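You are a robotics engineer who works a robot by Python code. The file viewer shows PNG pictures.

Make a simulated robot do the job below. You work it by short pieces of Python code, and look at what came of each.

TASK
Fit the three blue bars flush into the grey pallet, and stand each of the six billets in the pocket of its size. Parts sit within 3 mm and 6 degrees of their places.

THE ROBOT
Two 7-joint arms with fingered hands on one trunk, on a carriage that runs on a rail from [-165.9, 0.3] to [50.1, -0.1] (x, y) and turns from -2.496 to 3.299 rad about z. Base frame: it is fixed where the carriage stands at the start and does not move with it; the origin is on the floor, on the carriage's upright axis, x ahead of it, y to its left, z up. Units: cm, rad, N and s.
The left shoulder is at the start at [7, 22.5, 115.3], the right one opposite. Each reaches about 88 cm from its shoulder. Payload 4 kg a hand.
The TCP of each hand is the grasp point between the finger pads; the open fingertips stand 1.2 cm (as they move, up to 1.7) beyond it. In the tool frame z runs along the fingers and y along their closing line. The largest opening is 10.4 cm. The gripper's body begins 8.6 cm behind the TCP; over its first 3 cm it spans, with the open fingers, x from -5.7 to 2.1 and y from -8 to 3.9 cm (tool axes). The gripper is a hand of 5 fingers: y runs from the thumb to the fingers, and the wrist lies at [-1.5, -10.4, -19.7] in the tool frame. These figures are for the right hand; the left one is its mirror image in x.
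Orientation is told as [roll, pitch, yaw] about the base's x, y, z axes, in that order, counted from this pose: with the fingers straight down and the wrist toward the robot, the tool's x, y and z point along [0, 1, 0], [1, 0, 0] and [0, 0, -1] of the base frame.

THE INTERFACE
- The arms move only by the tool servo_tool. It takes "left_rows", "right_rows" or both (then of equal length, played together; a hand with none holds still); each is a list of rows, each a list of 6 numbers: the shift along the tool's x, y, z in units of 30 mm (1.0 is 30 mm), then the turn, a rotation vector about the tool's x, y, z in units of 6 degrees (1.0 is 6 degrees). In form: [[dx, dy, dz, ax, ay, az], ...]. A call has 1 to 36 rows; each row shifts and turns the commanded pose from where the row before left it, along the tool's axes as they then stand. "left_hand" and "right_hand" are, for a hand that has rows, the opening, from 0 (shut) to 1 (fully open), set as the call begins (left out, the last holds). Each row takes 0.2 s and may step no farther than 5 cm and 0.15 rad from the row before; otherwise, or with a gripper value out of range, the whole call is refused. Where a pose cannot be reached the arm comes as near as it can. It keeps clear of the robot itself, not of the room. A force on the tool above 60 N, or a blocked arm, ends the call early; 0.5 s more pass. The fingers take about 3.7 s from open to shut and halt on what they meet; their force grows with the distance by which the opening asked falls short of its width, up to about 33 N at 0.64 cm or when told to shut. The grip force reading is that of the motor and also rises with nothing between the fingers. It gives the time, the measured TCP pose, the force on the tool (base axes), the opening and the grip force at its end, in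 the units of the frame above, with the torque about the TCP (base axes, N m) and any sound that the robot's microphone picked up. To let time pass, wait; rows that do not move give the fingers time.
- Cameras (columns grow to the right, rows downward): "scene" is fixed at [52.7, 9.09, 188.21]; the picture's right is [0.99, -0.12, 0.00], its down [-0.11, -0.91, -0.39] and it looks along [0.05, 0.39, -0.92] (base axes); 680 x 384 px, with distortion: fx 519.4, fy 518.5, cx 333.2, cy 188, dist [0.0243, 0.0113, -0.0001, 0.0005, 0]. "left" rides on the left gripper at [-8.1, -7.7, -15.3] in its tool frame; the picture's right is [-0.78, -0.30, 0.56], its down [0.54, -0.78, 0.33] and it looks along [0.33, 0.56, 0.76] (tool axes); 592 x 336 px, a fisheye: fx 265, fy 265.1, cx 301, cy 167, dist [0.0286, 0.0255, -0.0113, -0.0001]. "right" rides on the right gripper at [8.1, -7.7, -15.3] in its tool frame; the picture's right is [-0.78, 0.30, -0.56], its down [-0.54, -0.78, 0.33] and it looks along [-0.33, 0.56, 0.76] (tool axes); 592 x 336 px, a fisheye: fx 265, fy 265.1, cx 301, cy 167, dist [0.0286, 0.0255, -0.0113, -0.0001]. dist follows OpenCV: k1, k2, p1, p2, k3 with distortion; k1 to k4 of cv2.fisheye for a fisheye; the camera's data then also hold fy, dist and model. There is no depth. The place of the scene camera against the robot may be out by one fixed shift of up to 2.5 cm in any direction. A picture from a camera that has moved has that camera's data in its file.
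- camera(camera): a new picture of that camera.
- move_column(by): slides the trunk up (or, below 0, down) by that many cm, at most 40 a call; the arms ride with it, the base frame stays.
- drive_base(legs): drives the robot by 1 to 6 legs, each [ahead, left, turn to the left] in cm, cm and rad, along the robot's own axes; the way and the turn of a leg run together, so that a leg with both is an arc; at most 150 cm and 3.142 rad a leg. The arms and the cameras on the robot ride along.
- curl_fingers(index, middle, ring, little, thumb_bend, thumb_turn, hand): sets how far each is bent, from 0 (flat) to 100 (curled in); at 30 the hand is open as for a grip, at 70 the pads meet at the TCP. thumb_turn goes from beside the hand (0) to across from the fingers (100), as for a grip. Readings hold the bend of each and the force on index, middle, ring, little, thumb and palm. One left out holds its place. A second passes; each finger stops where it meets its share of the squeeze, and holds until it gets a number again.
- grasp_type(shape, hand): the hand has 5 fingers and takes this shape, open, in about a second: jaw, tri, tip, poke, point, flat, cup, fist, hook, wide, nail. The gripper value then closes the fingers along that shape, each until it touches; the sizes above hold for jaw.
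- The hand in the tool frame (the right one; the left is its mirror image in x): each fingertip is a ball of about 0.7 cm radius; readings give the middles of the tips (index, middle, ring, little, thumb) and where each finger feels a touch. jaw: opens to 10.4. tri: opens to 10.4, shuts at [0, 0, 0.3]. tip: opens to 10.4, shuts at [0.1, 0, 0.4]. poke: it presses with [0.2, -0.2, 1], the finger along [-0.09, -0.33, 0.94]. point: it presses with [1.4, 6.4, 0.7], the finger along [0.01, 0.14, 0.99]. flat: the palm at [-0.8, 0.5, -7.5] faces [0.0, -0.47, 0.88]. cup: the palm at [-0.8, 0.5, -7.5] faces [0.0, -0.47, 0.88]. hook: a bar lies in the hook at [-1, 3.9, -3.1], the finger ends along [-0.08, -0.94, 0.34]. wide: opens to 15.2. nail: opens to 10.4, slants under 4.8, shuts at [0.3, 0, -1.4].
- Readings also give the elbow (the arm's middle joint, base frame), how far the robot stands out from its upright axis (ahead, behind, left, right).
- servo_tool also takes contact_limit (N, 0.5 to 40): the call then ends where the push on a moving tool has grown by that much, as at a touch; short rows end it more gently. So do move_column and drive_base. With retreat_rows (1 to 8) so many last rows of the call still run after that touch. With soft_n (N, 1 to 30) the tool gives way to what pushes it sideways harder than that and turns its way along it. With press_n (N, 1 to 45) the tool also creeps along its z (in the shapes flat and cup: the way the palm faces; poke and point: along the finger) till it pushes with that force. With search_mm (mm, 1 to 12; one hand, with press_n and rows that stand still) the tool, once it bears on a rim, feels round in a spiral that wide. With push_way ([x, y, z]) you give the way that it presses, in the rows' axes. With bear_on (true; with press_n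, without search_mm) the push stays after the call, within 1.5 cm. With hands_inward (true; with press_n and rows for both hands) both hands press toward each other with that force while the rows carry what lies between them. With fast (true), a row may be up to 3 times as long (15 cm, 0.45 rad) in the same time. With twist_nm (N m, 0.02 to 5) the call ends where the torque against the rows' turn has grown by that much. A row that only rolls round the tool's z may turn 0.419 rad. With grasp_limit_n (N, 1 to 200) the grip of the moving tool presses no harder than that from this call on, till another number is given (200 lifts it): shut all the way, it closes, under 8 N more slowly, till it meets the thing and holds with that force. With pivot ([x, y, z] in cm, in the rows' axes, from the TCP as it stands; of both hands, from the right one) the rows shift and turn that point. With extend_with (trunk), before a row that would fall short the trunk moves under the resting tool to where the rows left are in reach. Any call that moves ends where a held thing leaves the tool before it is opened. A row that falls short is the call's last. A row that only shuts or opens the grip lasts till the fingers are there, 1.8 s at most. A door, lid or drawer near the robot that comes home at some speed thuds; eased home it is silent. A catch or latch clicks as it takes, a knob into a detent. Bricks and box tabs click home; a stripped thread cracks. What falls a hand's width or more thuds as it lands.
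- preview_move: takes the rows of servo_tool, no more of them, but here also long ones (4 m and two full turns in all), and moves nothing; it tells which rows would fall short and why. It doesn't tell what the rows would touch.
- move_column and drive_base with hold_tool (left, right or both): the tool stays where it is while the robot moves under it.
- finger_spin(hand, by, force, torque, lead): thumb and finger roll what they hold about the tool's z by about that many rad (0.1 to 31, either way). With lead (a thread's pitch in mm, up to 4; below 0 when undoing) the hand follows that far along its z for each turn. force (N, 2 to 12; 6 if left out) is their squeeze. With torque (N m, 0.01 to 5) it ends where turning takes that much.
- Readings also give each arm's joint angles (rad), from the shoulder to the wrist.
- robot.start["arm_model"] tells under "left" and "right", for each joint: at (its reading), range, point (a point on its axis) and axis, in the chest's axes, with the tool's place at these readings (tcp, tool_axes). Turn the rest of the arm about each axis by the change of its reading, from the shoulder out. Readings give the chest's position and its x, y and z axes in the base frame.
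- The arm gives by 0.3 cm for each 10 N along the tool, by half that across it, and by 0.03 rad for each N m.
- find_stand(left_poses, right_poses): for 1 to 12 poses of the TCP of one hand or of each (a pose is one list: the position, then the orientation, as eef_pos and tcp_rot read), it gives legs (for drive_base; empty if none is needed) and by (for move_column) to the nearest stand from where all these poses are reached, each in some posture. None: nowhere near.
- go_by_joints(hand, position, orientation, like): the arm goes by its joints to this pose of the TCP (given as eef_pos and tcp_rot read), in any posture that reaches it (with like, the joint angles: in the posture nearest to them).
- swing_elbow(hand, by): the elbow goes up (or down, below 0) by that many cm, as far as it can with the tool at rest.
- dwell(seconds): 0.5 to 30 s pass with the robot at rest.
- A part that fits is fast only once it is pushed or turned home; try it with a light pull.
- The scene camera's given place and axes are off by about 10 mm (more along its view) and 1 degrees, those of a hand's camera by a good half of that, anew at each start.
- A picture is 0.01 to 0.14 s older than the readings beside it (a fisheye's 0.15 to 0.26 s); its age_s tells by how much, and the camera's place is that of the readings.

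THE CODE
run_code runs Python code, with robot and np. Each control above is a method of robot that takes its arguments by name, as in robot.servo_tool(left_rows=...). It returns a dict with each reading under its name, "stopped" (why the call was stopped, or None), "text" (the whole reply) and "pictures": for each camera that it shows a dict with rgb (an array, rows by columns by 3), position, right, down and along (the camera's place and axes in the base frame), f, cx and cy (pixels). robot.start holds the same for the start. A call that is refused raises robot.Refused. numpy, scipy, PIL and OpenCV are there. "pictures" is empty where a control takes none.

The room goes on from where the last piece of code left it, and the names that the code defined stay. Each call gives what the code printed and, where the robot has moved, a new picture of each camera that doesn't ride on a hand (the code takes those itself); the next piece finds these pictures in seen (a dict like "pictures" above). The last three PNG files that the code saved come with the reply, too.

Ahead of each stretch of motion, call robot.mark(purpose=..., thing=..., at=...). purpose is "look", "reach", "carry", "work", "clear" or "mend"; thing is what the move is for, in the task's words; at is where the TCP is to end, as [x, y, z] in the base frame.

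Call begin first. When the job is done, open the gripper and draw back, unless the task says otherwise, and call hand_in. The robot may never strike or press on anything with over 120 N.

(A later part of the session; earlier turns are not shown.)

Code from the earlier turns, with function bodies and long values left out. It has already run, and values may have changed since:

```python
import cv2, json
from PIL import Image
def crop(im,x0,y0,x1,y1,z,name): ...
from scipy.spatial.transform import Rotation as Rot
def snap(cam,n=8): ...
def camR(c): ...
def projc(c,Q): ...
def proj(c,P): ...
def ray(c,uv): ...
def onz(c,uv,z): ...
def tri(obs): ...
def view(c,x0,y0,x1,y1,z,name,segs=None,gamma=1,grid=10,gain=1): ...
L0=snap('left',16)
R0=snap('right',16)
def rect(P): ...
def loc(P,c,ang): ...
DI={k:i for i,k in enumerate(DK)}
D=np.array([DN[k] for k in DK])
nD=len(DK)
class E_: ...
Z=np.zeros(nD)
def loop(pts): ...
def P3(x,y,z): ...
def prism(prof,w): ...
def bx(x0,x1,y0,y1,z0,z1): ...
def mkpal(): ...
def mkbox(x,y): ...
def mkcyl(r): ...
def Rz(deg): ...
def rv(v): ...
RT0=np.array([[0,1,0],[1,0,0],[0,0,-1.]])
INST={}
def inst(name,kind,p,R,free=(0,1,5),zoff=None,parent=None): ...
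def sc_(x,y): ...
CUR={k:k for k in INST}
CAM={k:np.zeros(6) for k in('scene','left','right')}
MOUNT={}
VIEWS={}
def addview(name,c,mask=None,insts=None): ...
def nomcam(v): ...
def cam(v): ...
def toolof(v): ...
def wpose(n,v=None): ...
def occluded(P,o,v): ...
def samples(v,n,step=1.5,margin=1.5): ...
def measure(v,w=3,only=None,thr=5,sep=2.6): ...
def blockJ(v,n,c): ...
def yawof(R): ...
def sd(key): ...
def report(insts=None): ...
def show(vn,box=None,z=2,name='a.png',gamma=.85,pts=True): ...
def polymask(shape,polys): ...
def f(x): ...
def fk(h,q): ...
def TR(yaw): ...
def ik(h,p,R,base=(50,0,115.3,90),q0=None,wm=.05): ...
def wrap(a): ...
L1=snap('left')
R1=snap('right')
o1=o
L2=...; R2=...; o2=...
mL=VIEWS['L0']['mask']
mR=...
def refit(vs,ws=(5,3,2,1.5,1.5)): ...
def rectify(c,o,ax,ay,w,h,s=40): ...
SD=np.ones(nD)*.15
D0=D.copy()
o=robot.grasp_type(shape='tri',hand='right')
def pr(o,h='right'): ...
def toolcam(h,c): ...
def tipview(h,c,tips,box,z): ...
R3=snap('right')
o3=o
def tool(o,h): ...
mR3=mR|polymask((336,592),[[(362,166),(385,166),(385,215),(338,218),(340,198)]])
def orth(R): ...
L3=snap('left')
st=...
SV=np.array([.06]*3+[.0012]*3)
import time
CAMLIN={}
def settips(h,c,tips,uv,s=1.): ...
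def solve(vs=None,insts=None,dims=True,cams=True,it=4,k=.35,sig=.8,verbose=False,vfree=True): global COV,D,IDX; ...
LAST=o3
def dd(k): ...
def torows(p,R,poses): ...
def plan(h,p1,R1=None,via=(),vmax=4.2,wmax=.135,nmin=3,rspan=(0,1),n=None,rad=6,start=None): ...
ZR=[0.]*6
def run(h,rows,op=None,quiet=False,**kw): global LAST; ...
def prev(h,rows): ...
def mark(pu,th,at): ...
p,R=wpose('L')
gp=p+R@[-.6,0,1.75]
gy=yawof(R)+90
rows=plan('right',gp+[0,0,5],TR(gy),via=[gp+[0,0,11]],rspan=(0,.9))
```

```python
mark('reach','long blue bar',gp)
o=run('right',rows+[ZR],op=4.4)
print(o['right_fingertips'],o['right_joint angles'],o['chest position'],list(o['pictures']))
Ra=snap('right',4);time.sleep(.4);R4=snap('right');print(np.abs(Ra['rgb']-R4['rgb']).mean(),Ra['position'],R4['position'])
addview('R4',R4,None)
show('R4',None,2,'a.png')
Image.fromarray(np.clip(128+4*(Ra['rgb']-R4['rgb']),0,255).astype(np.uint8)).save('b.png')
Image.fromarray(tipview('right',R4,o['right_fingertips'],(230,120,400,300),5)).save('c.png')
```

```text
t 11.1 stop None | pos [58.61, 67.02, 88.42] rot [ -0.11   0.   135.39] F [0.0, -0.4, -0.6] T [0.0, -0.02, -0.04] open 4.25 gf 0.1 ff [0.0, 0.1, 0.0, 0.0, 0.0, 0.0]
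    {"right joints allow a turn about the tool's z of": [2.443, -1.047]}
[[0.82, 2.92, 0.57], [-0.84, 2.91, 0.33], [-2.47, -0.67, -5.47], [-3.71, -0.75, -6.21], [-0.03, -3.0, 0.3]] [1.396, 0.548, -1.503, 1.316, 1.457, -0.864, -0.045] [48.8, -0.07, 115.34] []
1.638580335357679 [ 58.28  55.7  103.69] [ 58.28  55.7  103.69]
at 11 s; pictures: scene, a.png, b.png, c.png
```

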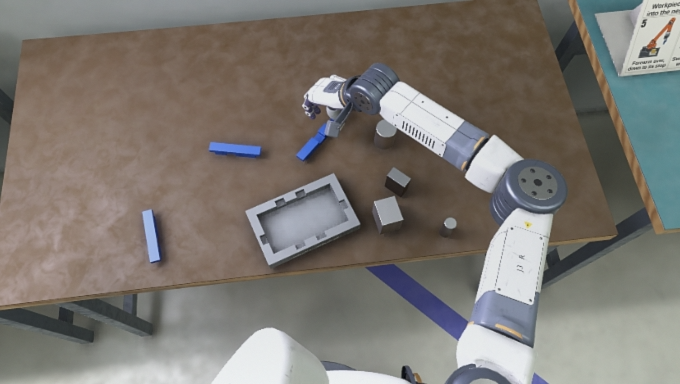

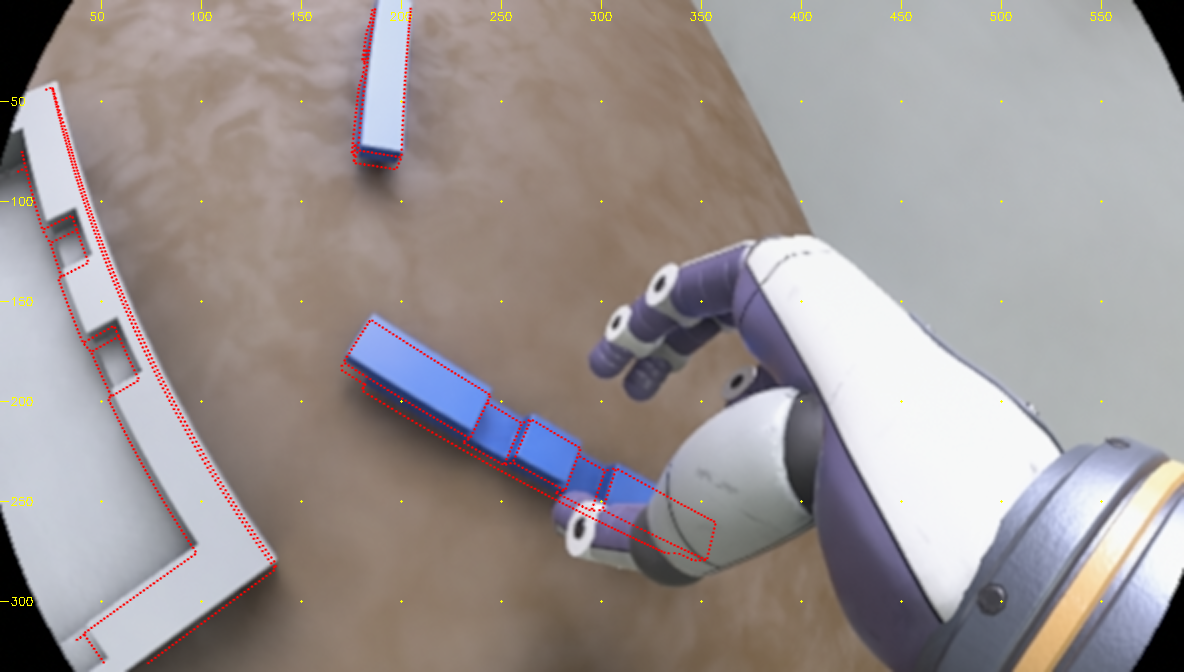

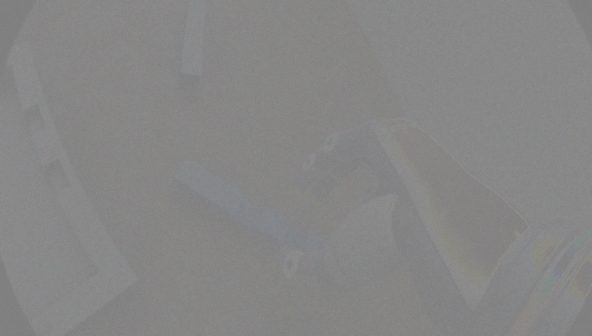

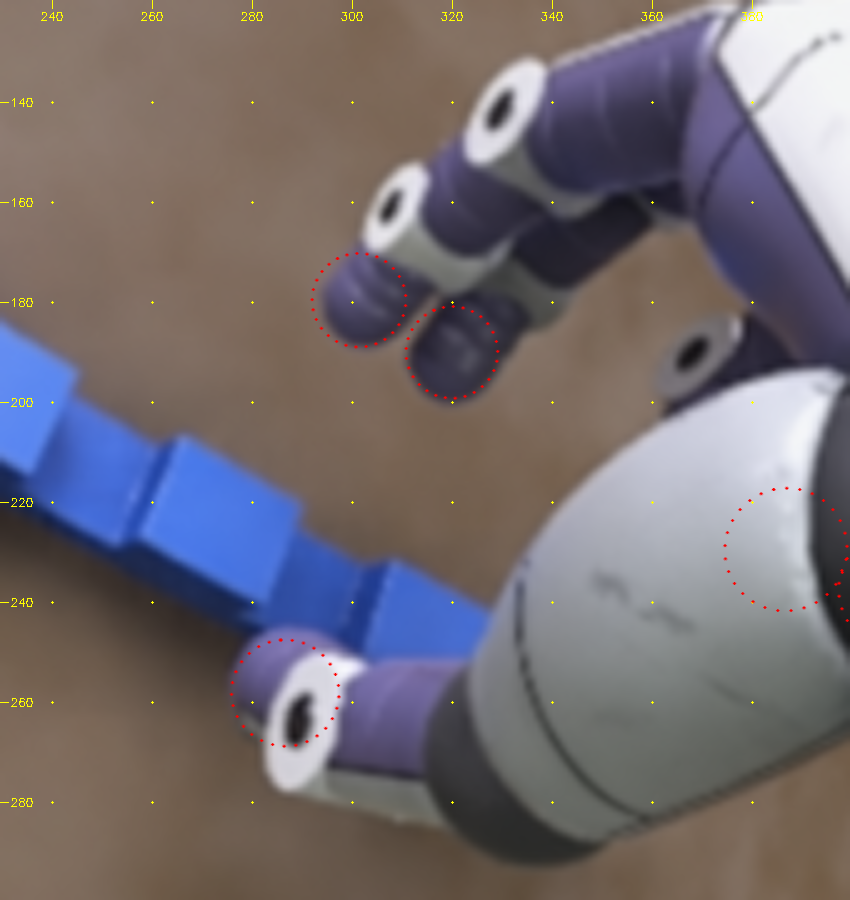

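```python
def handmask(h,c,o):
    mir=(lambda P:np.array(P,float)) if h=='right' else (lambda P:np.array([(603-x,y) for x,y in P],float))
    m=np.zeros((336,592),np.uint8)
    cv2.fillPoly(m,[mir([(610,200),(410,114),(375,116),(335,127),(322,138),(318,152),(335,185),(356,188),(356,202),(338,220),(325,240),(312,262),(311,280),(322,294),(345,296),(385,280),(405,270),(430,340),(610,340)]).astype(np.int32)],1)
    t=proj(toolcam(h,c),np.array(o[h+'_fingertips']))
    def cap(a,b,r): cv2.line(m,tuple(int(round(x)) for x in a),tuple(int(round(x)) for x in b),1,2*r)
    k=mir([(312,160),(335,145),(338,172),(318,268)]);sg=1 if h=='right' else -1
    cap(t[0],k[0],12);cap(k[0],k[1],14);cap(t[1],k[2],12);cap(t[4],t[4],14);cap(t[4]+[0,10],k[3],18);cap(t[4],t[4]+[2*sg,14],14)
    return m>0
VIEWS['R4']['mask']=handmask('right',R4,o)
VIEWS['R4']['loose']=10
for w in(6,4,2,1.5): measure('R4',w);st=solve(['R4'],insts=[],dims=False,cams=False,k=w/4)
print(st,VIEWS['R4']['d'])
VIEWS['R4']['loose']=1
solve(k=2);refit(['R4'],(2,1.5));refit(list(VIEWS),(1.5,));report()
for v in VIEWS: print(v,VIEWS[v]['d'][:3],np.degrees(VIEWS[v]['d'][3:]))
show('R4',(0,0,400,336),3,'a.png');show('R4',(160,140,340,280),7,'b.png',gamma=.7)
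```

```text
{'R4': {'pal': (358, 0.11), 'L': (326, 0.19), 's1': (99, 0.34)}} [-0.143  0.355 -0.169  0.004  0.005  0.001]
R4 {'pal': (356, 0.08), 'L': (323, 0.11), 's1': (98, 0.15)}
S0 {'pal': (393, 0.05), 'L': (52, 0.08), 's1': (39, 0.07), 's2': (38, 0.09), 'cube': (70, 0.08), 'm': (46, 0.11), 'f': (49, 0.2), 'lg': (61, 0.09), 'C': (40, 0.08), 'c': (47, 0.13)}
L0 {'pal': (513, 0.06), 'L': (65, 0.18), 's1': (52, 0.1), 's2': (23, 0.06), 'cube': (68, 0.21), 'm': (74, 0.17), 'f': (50, 0.12), 'lg': (31, 0.14), 'C': (31, 0.17), 'c': (58, 0.17)}
R0 {'pal': (279, 0.12), 'cube': (102, 0.33), 'm': (9, 0.06), 'c': (24, 0.34)}
L1 {'cube': (67, 0.08), 'm': (49, 0.07), 'f': (17, 0.14), 'lg': (104, 0.07), 'c': (31, 0.15)}
L2 {'pal': (71, 0.05), 's1': (69, 0.06), 's2': (104, 0.06)}
R2 {'pal': (293, 0.13), 'L': (106, 0.13), 's1': (109, 0.1), 's2': (129, 0.04), 'cube': (11, 0.16)}
R3 {'pal': (281, 0.14), 'L': (96, 0.15), 's1': (107, 0.13), 's2': (129, 0.04), 'cube': (10, 0.19)}
L3 {'pal': (67, 0.09), 's1': (62, 0.09), 's2': (103, 0.06)}
R4 {'pal': (355, 0.08), 'L': (323, 0.11), 's1': (98, 0.14)}
zt=81.938(0.115) Hp=2.885(0.028) Hi=1.958(0.054) Lo=10.299(0.020) Wo=6.459(0.014) Li=8.485(0.017) Wi=4.662(0.012) nd=1.201(0.009) nw=1.045(0.010) u1=-2.837(0.017) u2=1.818(0.015) v1=-1.003(0.023) hn=0.994(0.037) bw=1.013(0.004) bh=1.892(0.024) th=0.959(0.028) Ll=9.516(0.031) Ls=5.720(0.018) Bl=8.382(0.045) Bs=4.569(0.049) lw=1.026(0.011) lh=0.942(0.032) a=2.236(0.017) b=1.224(0.011) c=2.740(0.020) h=5.794(0.036) ra=2.266(0.030) rb=1.208(0.016)
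scene [0.862 0.097 1.137] [-0.234 -0.141 -0.509] [0.326 0.282 0.171 0.002 0.003 0.002]
left [ 0.056 -0.15  -0.171] [ 0.272 -0.232  0.005] [0.053 0.053 0.082 0.002 0.002 0.001]
right [-0.083 -0.157  0.5  ] [-0.391 -0.049 -0.19 ] [0.051 0.061 0.087 0.002 0.002 0.001]
pal [51.464 46.278  0.   ] 18.64 [0.053 0.056 0.002]
L [58.764 67.542  0.   ] 45.37 [0.07  0.084 0.002]
s1 [37.974 64.674  0.   ] -12.48 [0.054 0.071 0.003]
s2 [19.855 46.393  0.   ] 99.5 [0.046 0.057 0.003]
cube [69.062 44.71   0.   ] 99.83 [0.081 0.079 0.009]
m [72.41  51.849  0.   ] -44.37 [0.089 0.085 0.016]
f [81.963 66.415  0.   ] -4.86 [0.118 0.113 0.02 ]
lg [96.629 51.818  0.   ] 18.93 [0.146 0.12  0.008]
C [71.574 63.741  0.   ] 0.0 [0.1   0.104]
c [81.074 40.609  0.   ] 0.0 [0.107 0.093]
S0 [0. 0. 0.] [0. 0. 0.]
L0 [ 0.043  0.087 -0.054] [-0.024  0.021  0.011]
R0 [ 0.018 -0.038  0.005] [0.019 0.018 0.043]
L1 [-0.098  0.103  0.179] [-0.088  0.164 -0.242]
L2 [ 0.036 -0.276 -0.034] [0.248 0.149 0.316]
R2 [ 0.398 -0.009  0.14 ] [-0.551  0.125  0.389]
R3 [-0.024  0.003  0.009] [-0.029 -0.035 -0.015]
L3 [ 0.008 -0.044  0.02 ] [ 0.003 -0.023 -0.044]
R4 [ 0.     0.055 -0.05 ] [-0.006  0.02  -0.03 ]
at 11 s; pictures: a.png, b.png
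```

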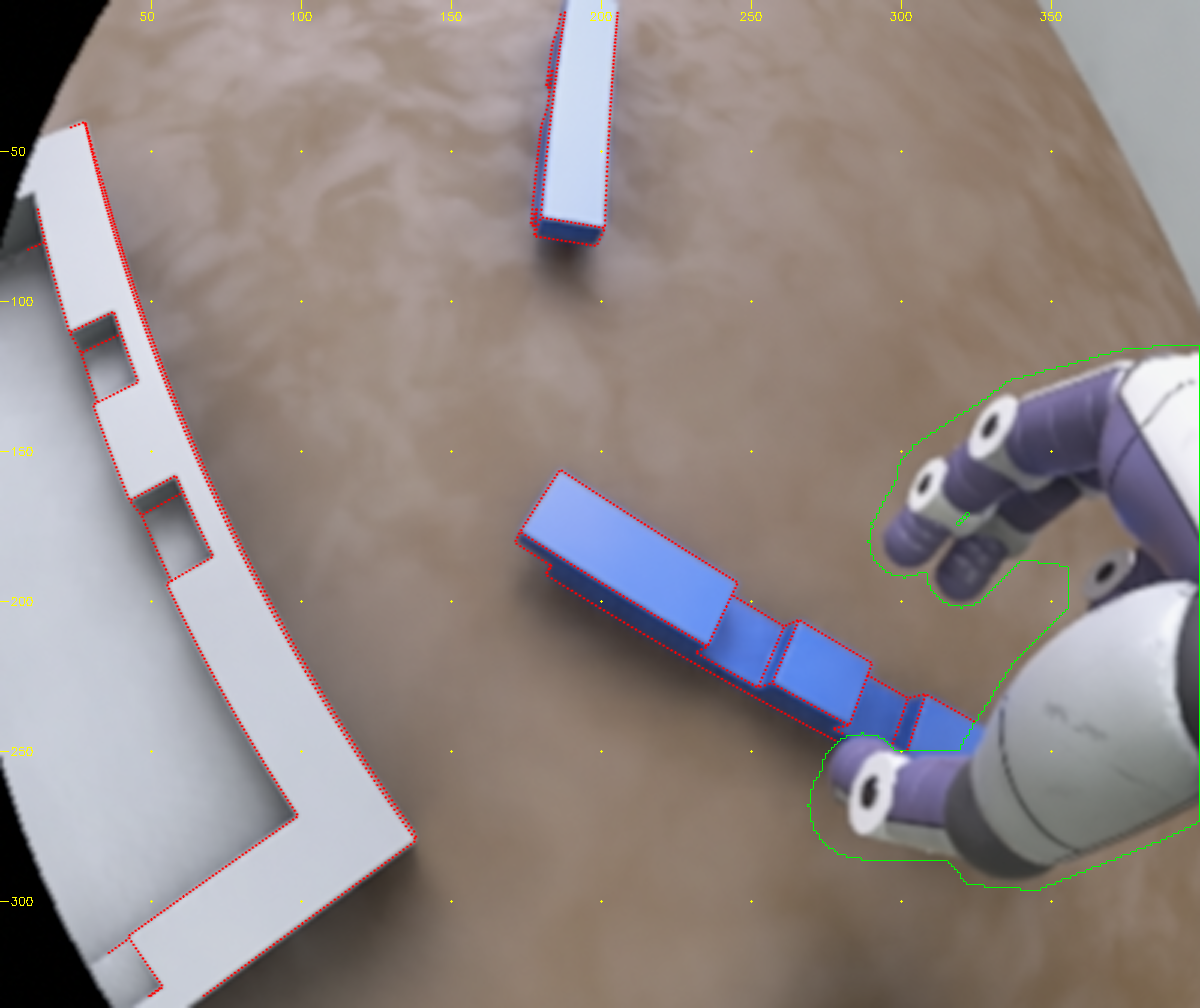

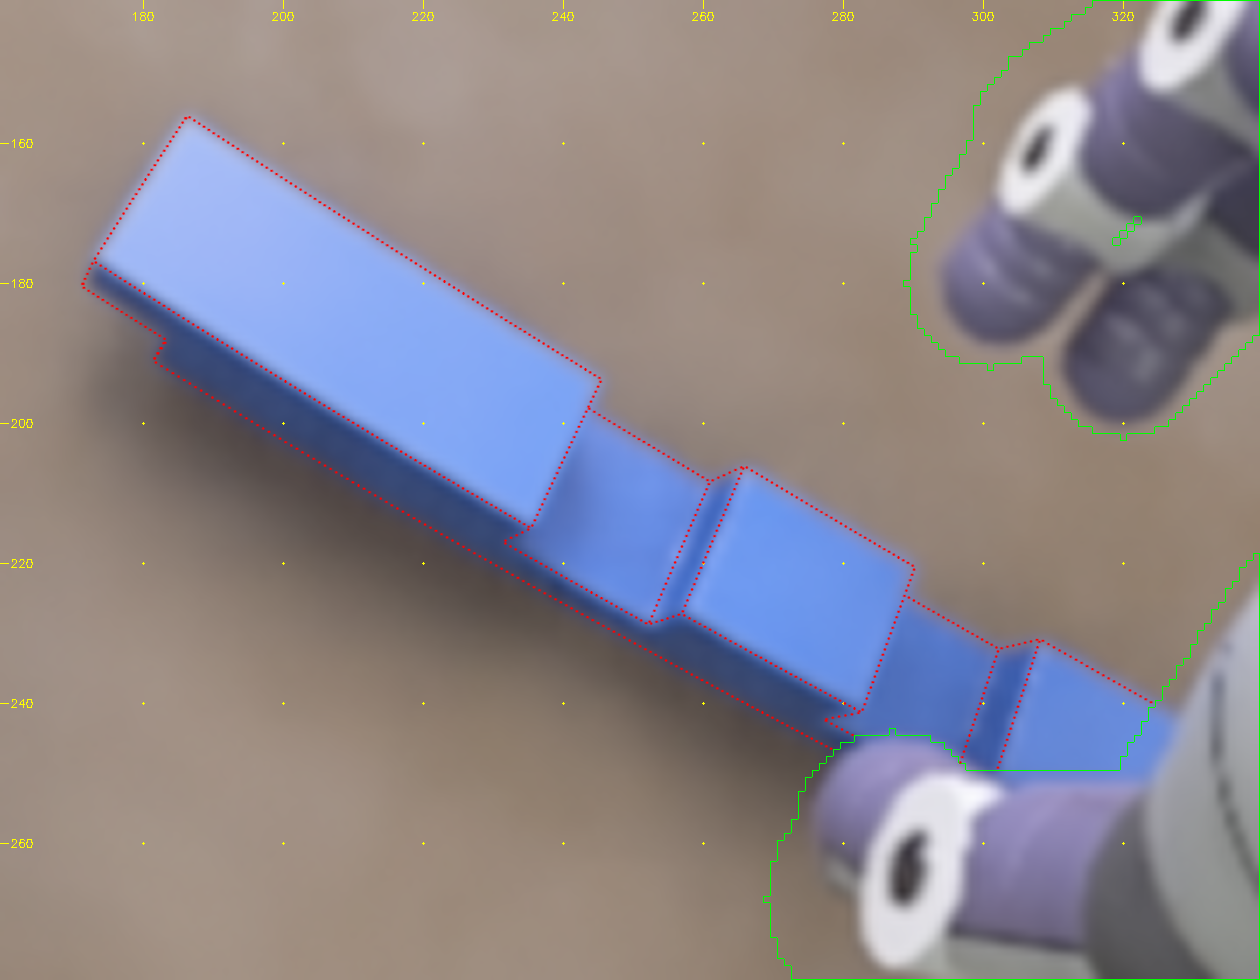

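```python
p,R=wpose('L');gp=p+R@[-.5,0,1.55];gy=yawof(R)+90
mark('reach','long blue bar',gp)
o=run('right',plan('right',gp,TR(gy),n=5))
if not o['stopped'] and abs(o['right_contact_force'][2])<3:
    o=run('right',[ZR],op=0,grasp_limit_n=20)
print(o['right_fingertips'],o['right_bend'])
def look(name,h,n=8):
    c=snap(h,n);return addview(name,c,handmask(h,c,LAST))
look('R5','right');show('R5',(140,100,380,280),5,'a.png')
```

```text
t 13.2 stop None | pos [58.25, 67.38, 83.49] rot [ -0.23   0.   135.39] F [0.0, 0.1, -0.2] T [-0.01, 0.01, 0.0] open 4.25 gf 0.1 ff [0.0, 0.0, 0.0, 0.0, 0.1, 0.0]
    {"right joints allow a turn about the tool's z of": [2.443, -1.047]}
t 15.2 stop None | pos [58.26, 67.38, 83.49] rot [ -0.11   0.   135.28] F [0.6, -0.1, -0.4] T [0.02, 0.03, 0.0] open 1.31 gf 20.3 ff [10.6, 8.5, 0.0, 0.1, 19.3, 0.1]
    {'left_mean force': [-0.09, -0.29, -0.01], 'right_mean force': [0.0, -0.11, 0.05], 'right_touch': [[0.88, 0.73, 0.39], [-0.95, 0.82, 0.41], None, None, [0.02, -1.18, 0.33]], "right joints allow a turn about the tool's z of": [2.443, -1.047]}
[[0.92, 1.25, 0.39], [-0.99, 1.32, 0.42], [-2.5, -0.67, -6.0], [-3.56, -0.71, -6.62], [0.01, -1.79, 0.3]] [66.0, 66.0, 98.0, 99.0, 63.0, 100.0]
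at 15 s; pictures: scene, a.png
```

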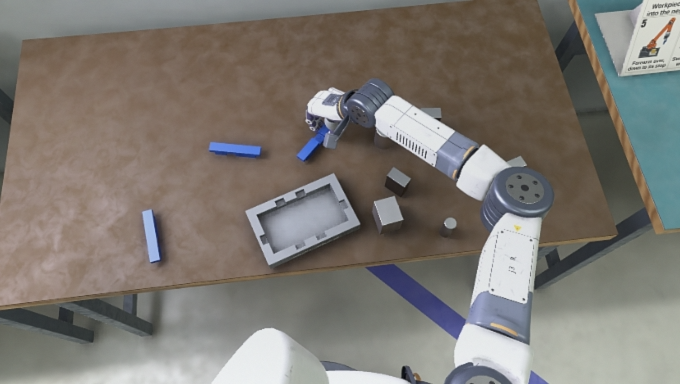

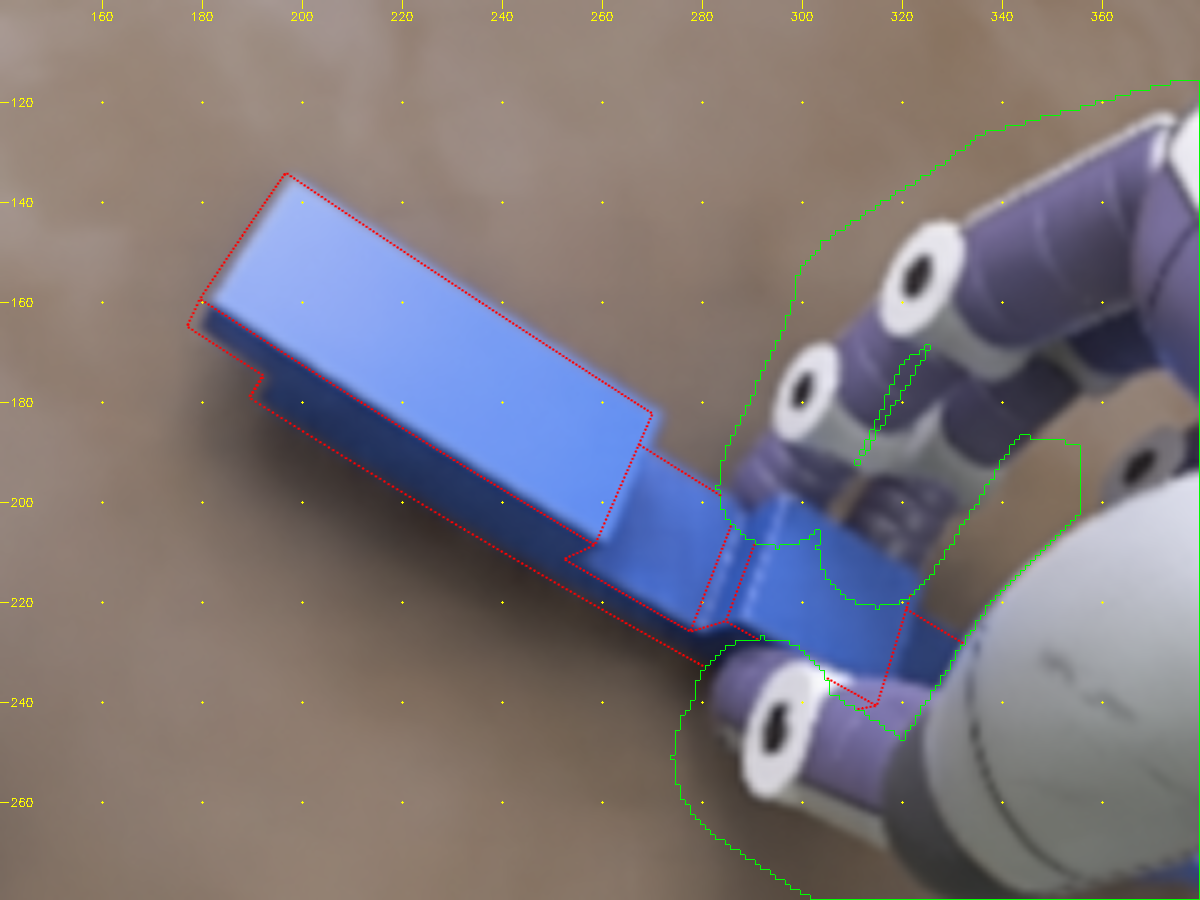

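```python
def clone(n,new,**kw):
    I=INST[n];INST[new]=dict(kind=I['kind'],p=I['p'].copy(),R=I['R'].copy(),free=I['free'],zoff=I['zoff'],parent=I['parent']);INST[new].update(kw);CUR[I['kind']]=new;return INST[new]
def fitview(vn,insts=(),ws=(5,3,2,1.5,1.5),extra=()):
    v=VIEWS[vn]
    for w in ws:
        measure(vn,w);st=solve([vn,*extra],insts=list(insts),dims=False,cams=False,k=max(.3,w/4))
    print(vn,st.get(vn),'d',v['d'][:3],np.degrees(v['d'][3:]))
def gripped(k,vn):
    v=VIEWS[vn];h=v['c']['name'];old=CUR[k];clone(old,k+'_g'+vn);v['insts']=list(CUR.values());fitview(vn,[CUR[k]])
    print('moved by',INST[CUR[k]]['p']-INST[old]['p'],yawof(INST[CUR[k]]['R'])-yawof(INST[old]['R']))
    p,R=wpose(CUR[k]);tp,tR=toolof(v);n=k+'_h'+vn
    inst(n,k,tR.T@(p-tp),tR.T@R,free=range(6) if k not in 'Cc' else range(5),zoff=Z,parent=h);CUR[k]=n;I=INST[n]
    I['prior']=(I['p'].copy(),I['R'].copy(),[.15,.15,.04,.03,.03,.03]);print('in hand',I['p'],np.degrees(Rot.from_matrix(I['R']).as_euler('xyz')))
def goal(k,dz=0):
    u1,u2,v1,Li,Wi,bw=[dd(x) for x in('u1','u2','v1','Li','Wi','bw')]
    c1=(-Li+u1-bw)/2;c2=(u1+u2)/2;c3=(Li+u2+bw)/2;r1=(Wi+v1+bw)/2;r2=(-Wi+v1-bw)/2
    u,v,a=dict(L=(0,v1,0),s1=(u2,0,90),s2=(u1,0,90),C=(c1,r1,0),m=(c2,r1,-90),cube=(c3,r1,180),f=(c1,r2,0),c=(c2,r2,0),lg=(c3,r2,0))[k]
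    p,R=wpose(CUR['pal']);z=dd('Hp')-(dd('bh') if k in('L','s1','s2') else dd('Hi'))
    return p+R@[u,v,z+dz],R@Rz(a)
def toolfor(k,dz=0):
    p,R=goal(k,dz);I=INST[CUR[k]];Rt=R@I['R'].T;return p-Rt@I['p'],Rt
gripped('L','R5')
CMD={}
def go(h,p,R=None,op=None,settle=0,via=(),n=None,rspan=(0,1),vmax=4.2,rad=6,check=False,**kw):
    st=CMD.get(h) or tool(LAST,h);R=st[1] if R is None else R
    rows=plan(h,p,R,via=via,n=n,rspan=rspan,vmax=vmax,rad=rad,start=st)
    if check:
        t=prev(h,rows)
        if not t.startswith('every row is in reach'): raise RuntimeError(t)
    o=run(h,rows+[ZR]*settle,op,**kw);CMD[h]=None if o['stopped'] else (np.array(p,float),R)
    q,S=tool(o,h);print('   off',q-p,np.degrees(Rot.from_matrix(S@R.T).as_rotvec()),len(rows));return o
CMD['right']=toolof(VIEWS['R5'])
tp,tR=toolfor('L',2.5);p0=CMD['right'][0]
mark('carry','long blue bar',toolfor('L')[0])
o=go('right',tp,tR,via=[p0+[0,0,7.5],tp+[0,0,4]],rspan=(.15,.85),vmax=3.2,rad=4,settle=1,check=True)
print(o.get('right_touch'))
look('R6','right');fitview('R6',[CUR['L']])
def err(k,vn):
    p,R=wpose(CUR[k],VIEWS[vn]);g,S=goal(k);Rp=wpose(CUR['pal'])[1]
    a=Rp.T@(p-g);b=np.degrees(Rp.T@Rot.from_matrix(R@S.T).as_rotvec());print('err uvz',a,'rot',b,'sd',sd(('i',CUR[k])),'inhand',INST[CUR[k]]['p']);return a,b
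err('L','R6')
show('R6',(100,60,420,336),4,'a.png')
```

```text
R5 {'pal': (504, 0.06), 'L_gR5': (302, 0.16), 's1': (87, 0.18)} d [-0.162  0.064 -0.057] [-0.01  -0.019 -0.024]
moved by [ 0.055 -0.057  0.   ] 0.30930386402554433
in hand [-0.688 -0.12   1.593] [-179.974   -0.085  179.605]
t 18.4 stop stopped in row 14 (right hand): the held thing left the tool; the commanded pose is now the measured one | pos [51.01, 45.38, 87.13] rot [  0.     0.4  108.29] F [-0.5, -1.0, 0.0] T [0.03, 0.01, 0.0] open 0.26 gf 0.0 ff [0.0, 0.0, 0.0, 0.0, 0.1, 0.0]
    {"right joints allow a turn about the tool's z of": [1.745, -4.014], 'stopped in row 14 (right hand)': 'the held thing left the tool; the commanded pose is now the measured one'}
   off [-0.082  0.154  0.107] [-0.383 -0.037  0.046] 13
None
R6 {'pal': (861, 0.13), 'L_hR5': (53, 0.04), 's1': (165, 0.2), 's2': (8, 0.63), 'cube': (53, 0.18), 'm': (15, 0.03)} d [-0.094  0.159 -0.125] [0.033 0.057 0.099]
err uvz [-0.007 -0.067  2.602] rot [-0.262  0.247 -0.99 ] sd [0.138 0.029 0.04  0.03  0.028 0.011] inhand [-0.696 -0.147  1.591]
at 18 s; pictures: scene, a.png
```

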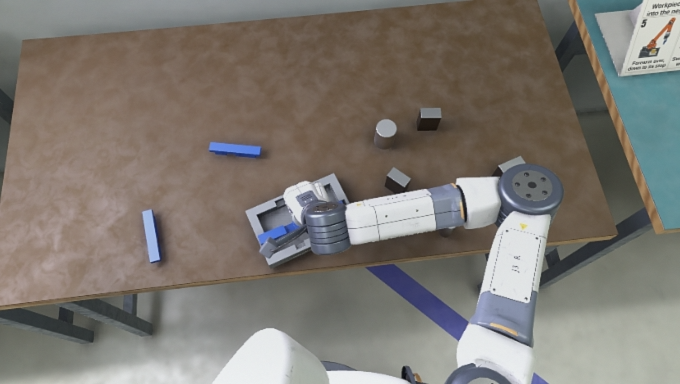

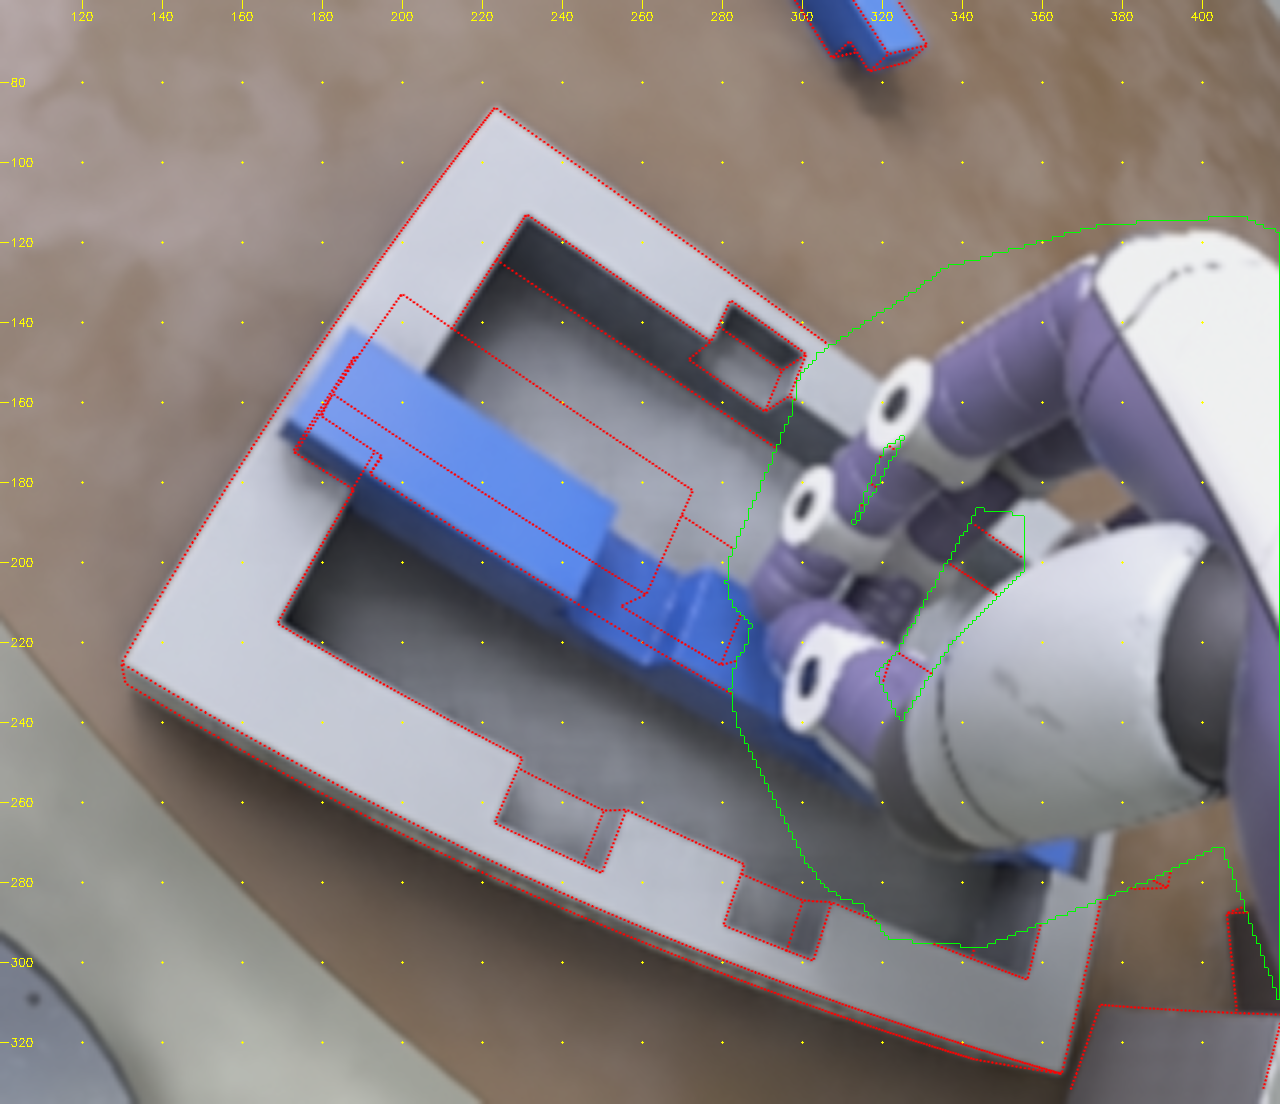

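```python
print(o['text'])
g,S=goal('L',.9)
inst('L_d','L',g-[0,0,dd('zt')]+S@[-.4,.2,0],S,free=range(6));CUR['L']='L_d'
v=VIEWS['R6'];v['insts']=list(CUR.values())
v['mask']=polymask((336,592),[[(610,200),(410,114),(372,118),(345,134),(322,147),(313,160),(303,174),(293,180),(285,207),(290,222),(293,240),(302,247),(318,266),(335,277),(360,271),(385,269),(405,270),(430,340),(610,340)]])
fitview('R6',['L_d'],ws=(8,6,4,3,2,1.5,1.5));err('L','R6')
show('R6',(150,110,400,320),5,'a.png');show('R6',(150,110,400,320),5,'b.png',pts=False,gamma=.7)
Lx=snap('left');Sx=snap('scene');view(Sx,235,165,375,275,8,'c.png')
```

```text
time_s: 18.4
left_eef_pos: [-3.39, 37.45, 107.41]
left_tcp_rot: [0.001, -0.001, 1.563]
left_contact_force: [0.0, -0.3, -0.6]
left_ft_torque: [0.0, 0.03, -0.02]
left_opening: 10.37
left_grasp_force: 0.1
left_shape: jaw
left_bend: [30.0, 30.0, 30.0, 30.0, 30.0, 97.0]
left_finger forces: [0.1, 0.0, 0.0, 0.0, 0.0, 0.0]
left_fingertips: [[-0.62, 5.76, 0.28], [1.13, 5.93, 0.37], [2.82, 6.0, -0.01], [4.38, 5.72, -1.82], [0.1, -5.96, 0.17]]
left_joint angles: [-0.513, 1.211, 1.206, 2.002, 1.452, -1.651, 0.093]
left_elbow: [-6.23, 2.9, 105.68]
right_eef_pos: [51.01, 45.38, 87.13]
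right_tcp_rot: [0.0, 0.007, 1.89]
right_contact_force: [-0.5, -1.0, 0.0]
right_ft_torque: [0.03, 0.01, 0.0]
right_opening: 0.26
right_grasp_force: 0.0
right_shape: tri
right_bend: [70.0, 71.0, 99.0, 100.0, 69.0, 100.0]
right_finger forces: [0.0, 0.0, 0.0, 0.0, 0.1, 0.0]
right_fingertips: [[0.8, 0.65, 0.46], [-0.81, 0.4, 0.13], [-2.5, -0.68, -6.08], [-3.58, -0.76, -6.8], [0.08, -0.42, 0.05]]
right_joint angles: [1.37, 0.555, -1.653, 2.176, 0.695, -1.37, 1.391]
right_elbow: [87.87, 36.08, 109.27]
right joints allow a turn about the tool's z of: [1.745, -4.014]
trunk travel left (down, up): [-64.8, 29.2]
robot x, y, heading: [48.6, -0.24, 1.567]
stands out: [50.5, 22.8, 236.8, 45.0]
chest position: [48.77, -0.12, 115.25]
chest axes: [[0.0075, 1.0, 0.0], [-1.0, 0.0075, -0.0002], [-0.0002, 0.0, 1.0]]
stopped in row 14 (right hand): the held thing left the tool; the commanded pose is now the measured one
R6 {'pal': (914, 0.12), 'L_d': (134, 0.05), 's1': (165, 0.2), 's2': (8, 0.62), 'cube': (53, 0.17), 'm': (15, 0.04)} d [-0.093  0.158 -0.125] [0.026 0.057 0.103]
err uvz [-0.485  0.644 -0.652] rot [5.13  6.796 1.05 ] sd [0.099 0.411 0.554 0.081 0.05  0.017] inhand [51.119 45.783  0.342]
at 18 s; pictures: a.png, b.png, c.png
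```

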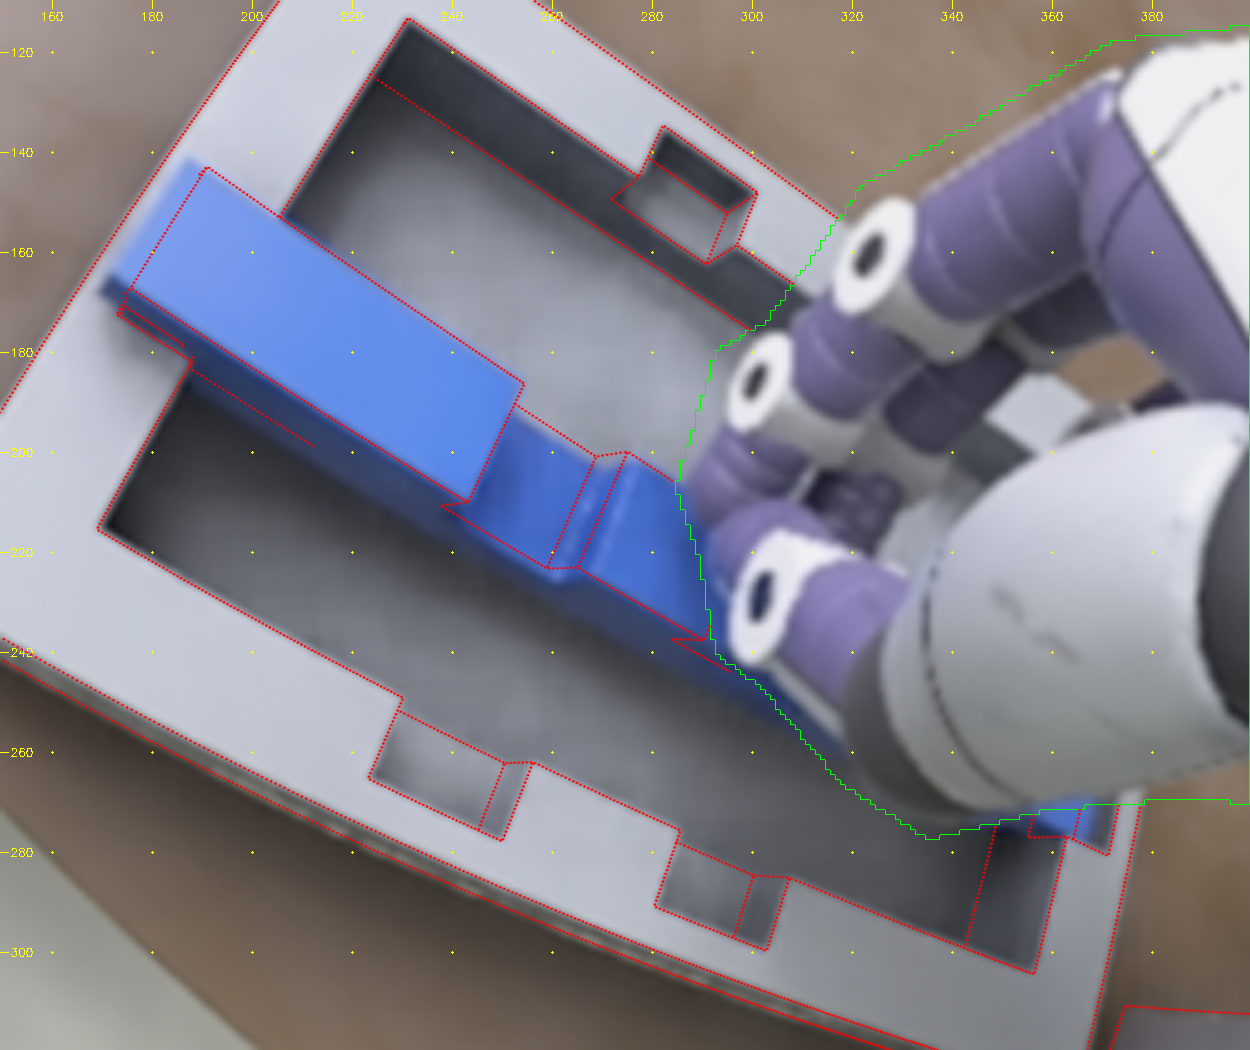

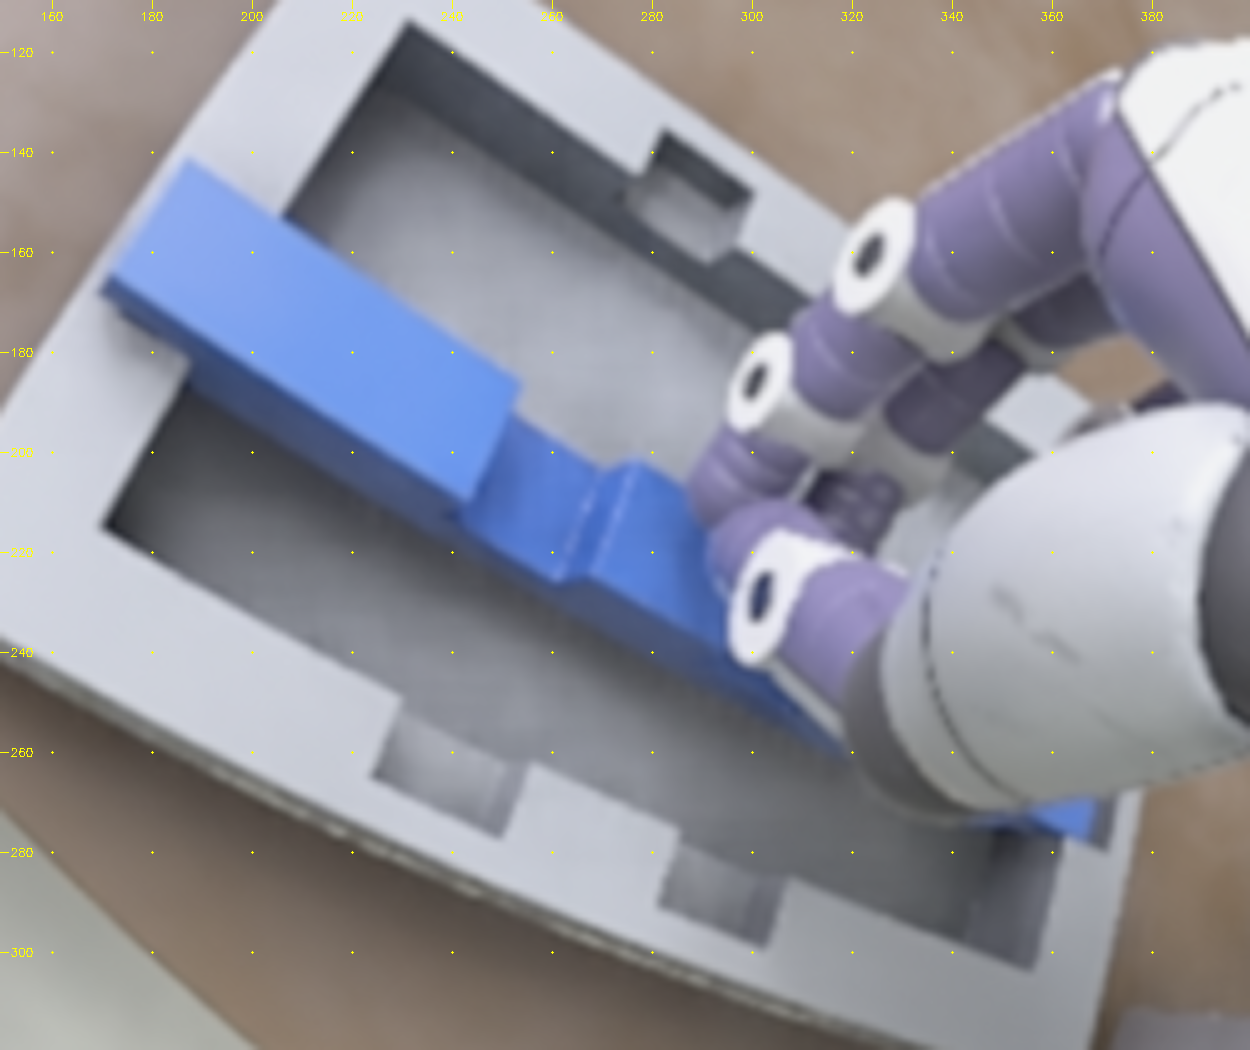

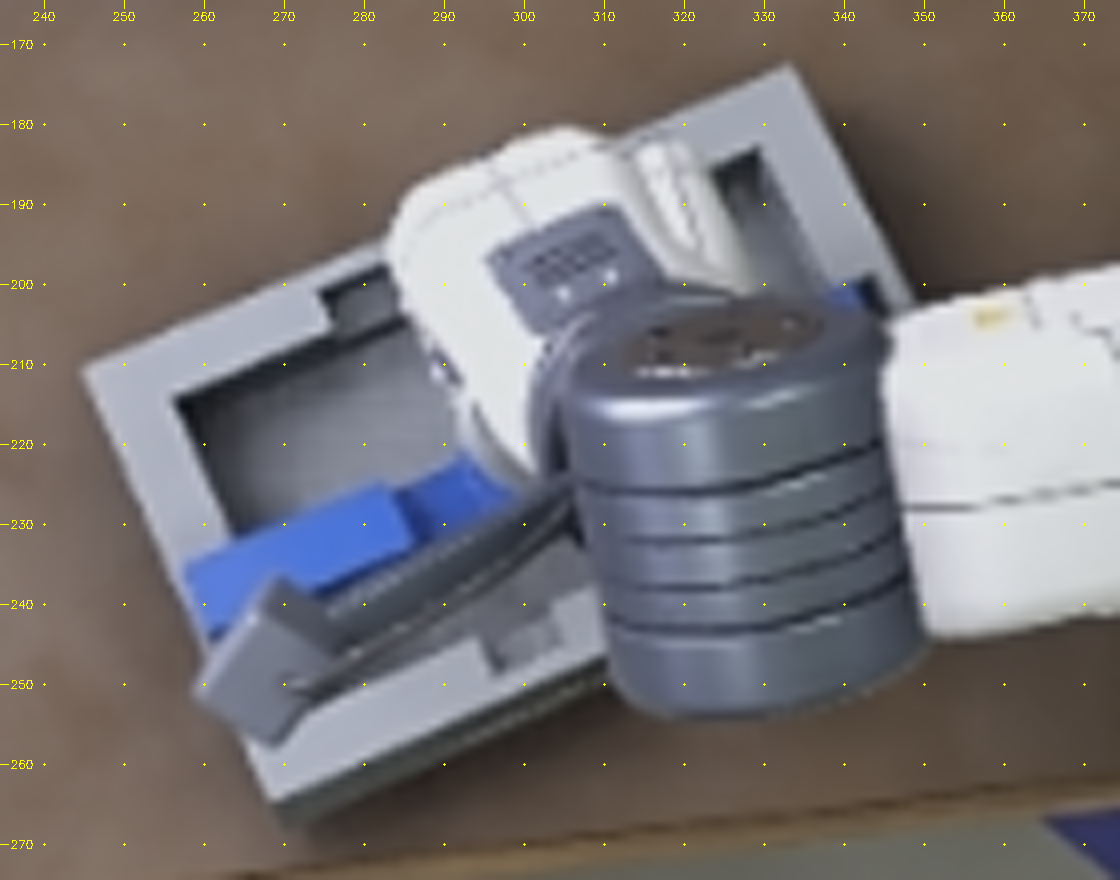

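```python
g,S=goal('L',.5)
inst('L_d','L',g-[0,0,dd('zt')]+S@[-.25,0,0],S@rv([0,np.radians(3),0]),free=range(6))
I=INST['L_d'];I['prior']=(I['p'].copy(),I['R'].copy(),[.3,.3,.1,.03,.03,.03])
addview('S6',Sx,polymask((384,680),[[(281,190),(303,177),(324,180),(330,198),(345,203),(380,192),(560,150),(600,384),(200,384),(256,252),(267,234),(277,237),(296,226)]]))['skip']=('m','lg','c','cube')
for w in(4,3,2,1.5,1.5):
    measure('R6',w);measure('S6',min(w,2));st=solve(['R6','S6'],insts=['L_d'],dims=False,cams=False,k=max(.3,w/4))
print(st);err('L','R6')
refit(list(VIEWS),(1.5,1.5));report();err('L','R6')
for v in VIEWS: print(v,VIEWS[v]['d'][:3],np.degrees(VIEWS[v]['d'][3:]))
show('R6',(120,80,400,336),4.5,'a.png')
```

```text
{'R6': {'pal': (907, 0.12), 'L_d': (292, 0.11), 's1': (165, 0.2), 's2': (8, 0.63), 'cube': (53, 0.17), 'm': (15, 0.03)}, 'S6': {'pal': (108, 0.07), 'L_d': (29, 0.14), 's1': (71, 0.08), 's2': (38, 0.09), 'f': (49, 0.21), 'C': (41, 0.1)}}
err uvz [-0.577 -0.038  0.475] rot [-1.409  2.864 -0.124] sd [0.015 0.028 0.039 0.009 0.005 0.003] inhand [51.25  45.107  1.469]
S0 {'pal': (395, 0.05), 'L': (53, 0.07), 's1': (39, 0.08), 's2': (39, 0.07), 'cube': (70, 0.11), 'm': (47, 0.11), 'f': (49, 0.18), 'lg': (61, 0.09), 'C': (40, 0.08), 'c': (47, 0.13)}
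L0 {'pal': (511, 0.07), 'L': (65, 0.2), 's1': (50, 0.11), 's2': (23, 0.07), 'cube': (68, 0.21), 'm': (74, 0.18), 'f': (50, 0.11), 'lg': (31, 0.15), 'C': (30, 0.18), 'c': (58, 0.17)}
R0 {'pal': (279, 0.18), 'cube': (101, 0.32), 'm': (9, 0.09), 'c': (24, 0.29)}
L1 {'cube': (67, 0.08), 'm': (49, 0.07), 'f': (17, 0.16), 'lg': (104, 0.08), 'c': (31, 0.16)}
L2 {'pal': (71, 0.06), 's1': (69, 0.08), 's2': (104, 0.07)}
R2 {'pal': (291, 0.13), 'L': (107, 0.14), 's1': (107, 0.11), 's2': (129, 0.03), 'cube': (11, 0.16)}
R3 {'pal': (281, 0.15), 'L': (99, 0.17), 's1': (107, 0.17), 's2': (129, 0.06), 'cube': (10, 0.21)}
L3 {'pal': (67, 0.1), 's1': (62, 0.09), 's2': (104, 0.07)}
R4 {'pal': (358, 0.08), 'L': (323, 0.08), 's1': (101, 0.09)}
R5 {'pal': (485, 0.08), 'L_gR5': (304, 0.12), 's1': (88, 0.15)}
R6 {'pal': (924, 0.1), 'L_d': (290, 0.13), 's1': (165, 0.23), 's2': (7, 0.68), 'cube': (53, 0.1), 'm': (15, 0.07)}
S6 {'pal': (108, 0.06), 'L_d': (29, 0.1), 's1': (71, 0.09), 's2': (39, 0.07), 'f': (49, 0.18), 'C': (41, 0.08)}
zt=81.947(0.096) Hp=2.912(0.021) Hi=1.981(0.025) Lo=10.294(0.016) Wo=6.456(0.011) Li=8.483(0.014) Wi=4.658(0.009) nd=1.197(0.006) nw=1.043(0.005) u1=-2.849(0.011) u2=1.811(0.009) v1=-1.003(0.014) hn=0.995(0.020) bw=1.009(0.003) bh=1.911(0.017) th=0.952(0.022) Ll=9.535(0.023) Ls=5.712(0.016) Bl=8.387(0.043) Bs=4.567(0.044) lw=1.029(0.007) lh=0.938(0.023) a=2.231(0.015) b=1.227(0.011) c=2.736(0.017) h=5.798(0.027) ra=2.262(0.023) rb=1.209(0.016)
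scene [0.856 0.063 1.129] [-0.214 -0.144 -0.537] [0.291 0.239 0.152 0.002 0.003 0.001]
left [ 0.055 -0.164 -0.177] [ 0.243 -0.26  -0.024] [0.051 0.051 0.078 0.002 0.002 0.001]
right [-0.122 -0.106  0.449] [-0.27   0.024 -0.17 ] [0.043 0.048 0.079 0.001 0.001 0.001]
pal [51.46  46.338  0.   ] 18.67 [0.044 0.048 0.002]
L_d [51.254 45.193  1.448] 18.57 [0.047 0.056 0.047 0.009 0.005 0.003]
s1 [37.934 64.736  0.   ] -12.47 [0.046 0.059 0.003]
s2 [19.862 46.423  0.   ] 99.57 [0.043 0.052 0.003]
cube [69.064 44.78   0.   ] 99.98 [0.066 0.068 0.009]
m [72.412 51.934  0.   ] -44.52 [0.072 0.075 0.015]
f [81.945 66.505  0.   ] -5.16 [0.096 0.098 0.018]
lg [96.636 51.917  0.   ] 18.97 [0.122 0.107 0.008]
C [71.57 63.83  0.  ] 0.0 [0.079 0.087]
c [81.081 40.693  0.   ] 0.0 [0.089 0.083]
err uvz [-0.563 -0.016  0.447] rot [-0.962  2.935 -0.073] sd [0.047 0.056 0.047 0.009 0.005 0.003] inhand [51.254 45.193  1.448]
S0 [0. 0. 0.] [0. 0. 0.]
L0 [ 0.02   0.099 -0.048] [-0.035  0.006  0.023]
R0 [ 0.009 -0.044 -0.012] [ 0.02  -0.003  0.049]
L1 [-0.188  0.133  0.191] [-0.099  0.19  -0.233]
L2 [ 0.059 -0.303 -0.108] [0.223 0.088 0.303]
R2 [ 0.446 -0.062  0.184] [-0.588  0.069  0.349]
R3 [-0.007 -0.011  0.027] [-0.013 -0.04  -0.036]
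L3 [ 0.01  -0.058  0.013] [ 0.015 -0.02  -0.056]
R4 [ 0.074  0.012 -0.011] [ 0.004  0.029 -0.029]
R5 [-0.078  0.007 -0.007] [-0.008 -0.03  -0.03 ]
R6 [-0.033  0.084 -0.049] [-0.029  0.036  0.048]
S6 [0. 0. 0.] [0. 0. 0.]
at 18 s; pictures: a.png
```

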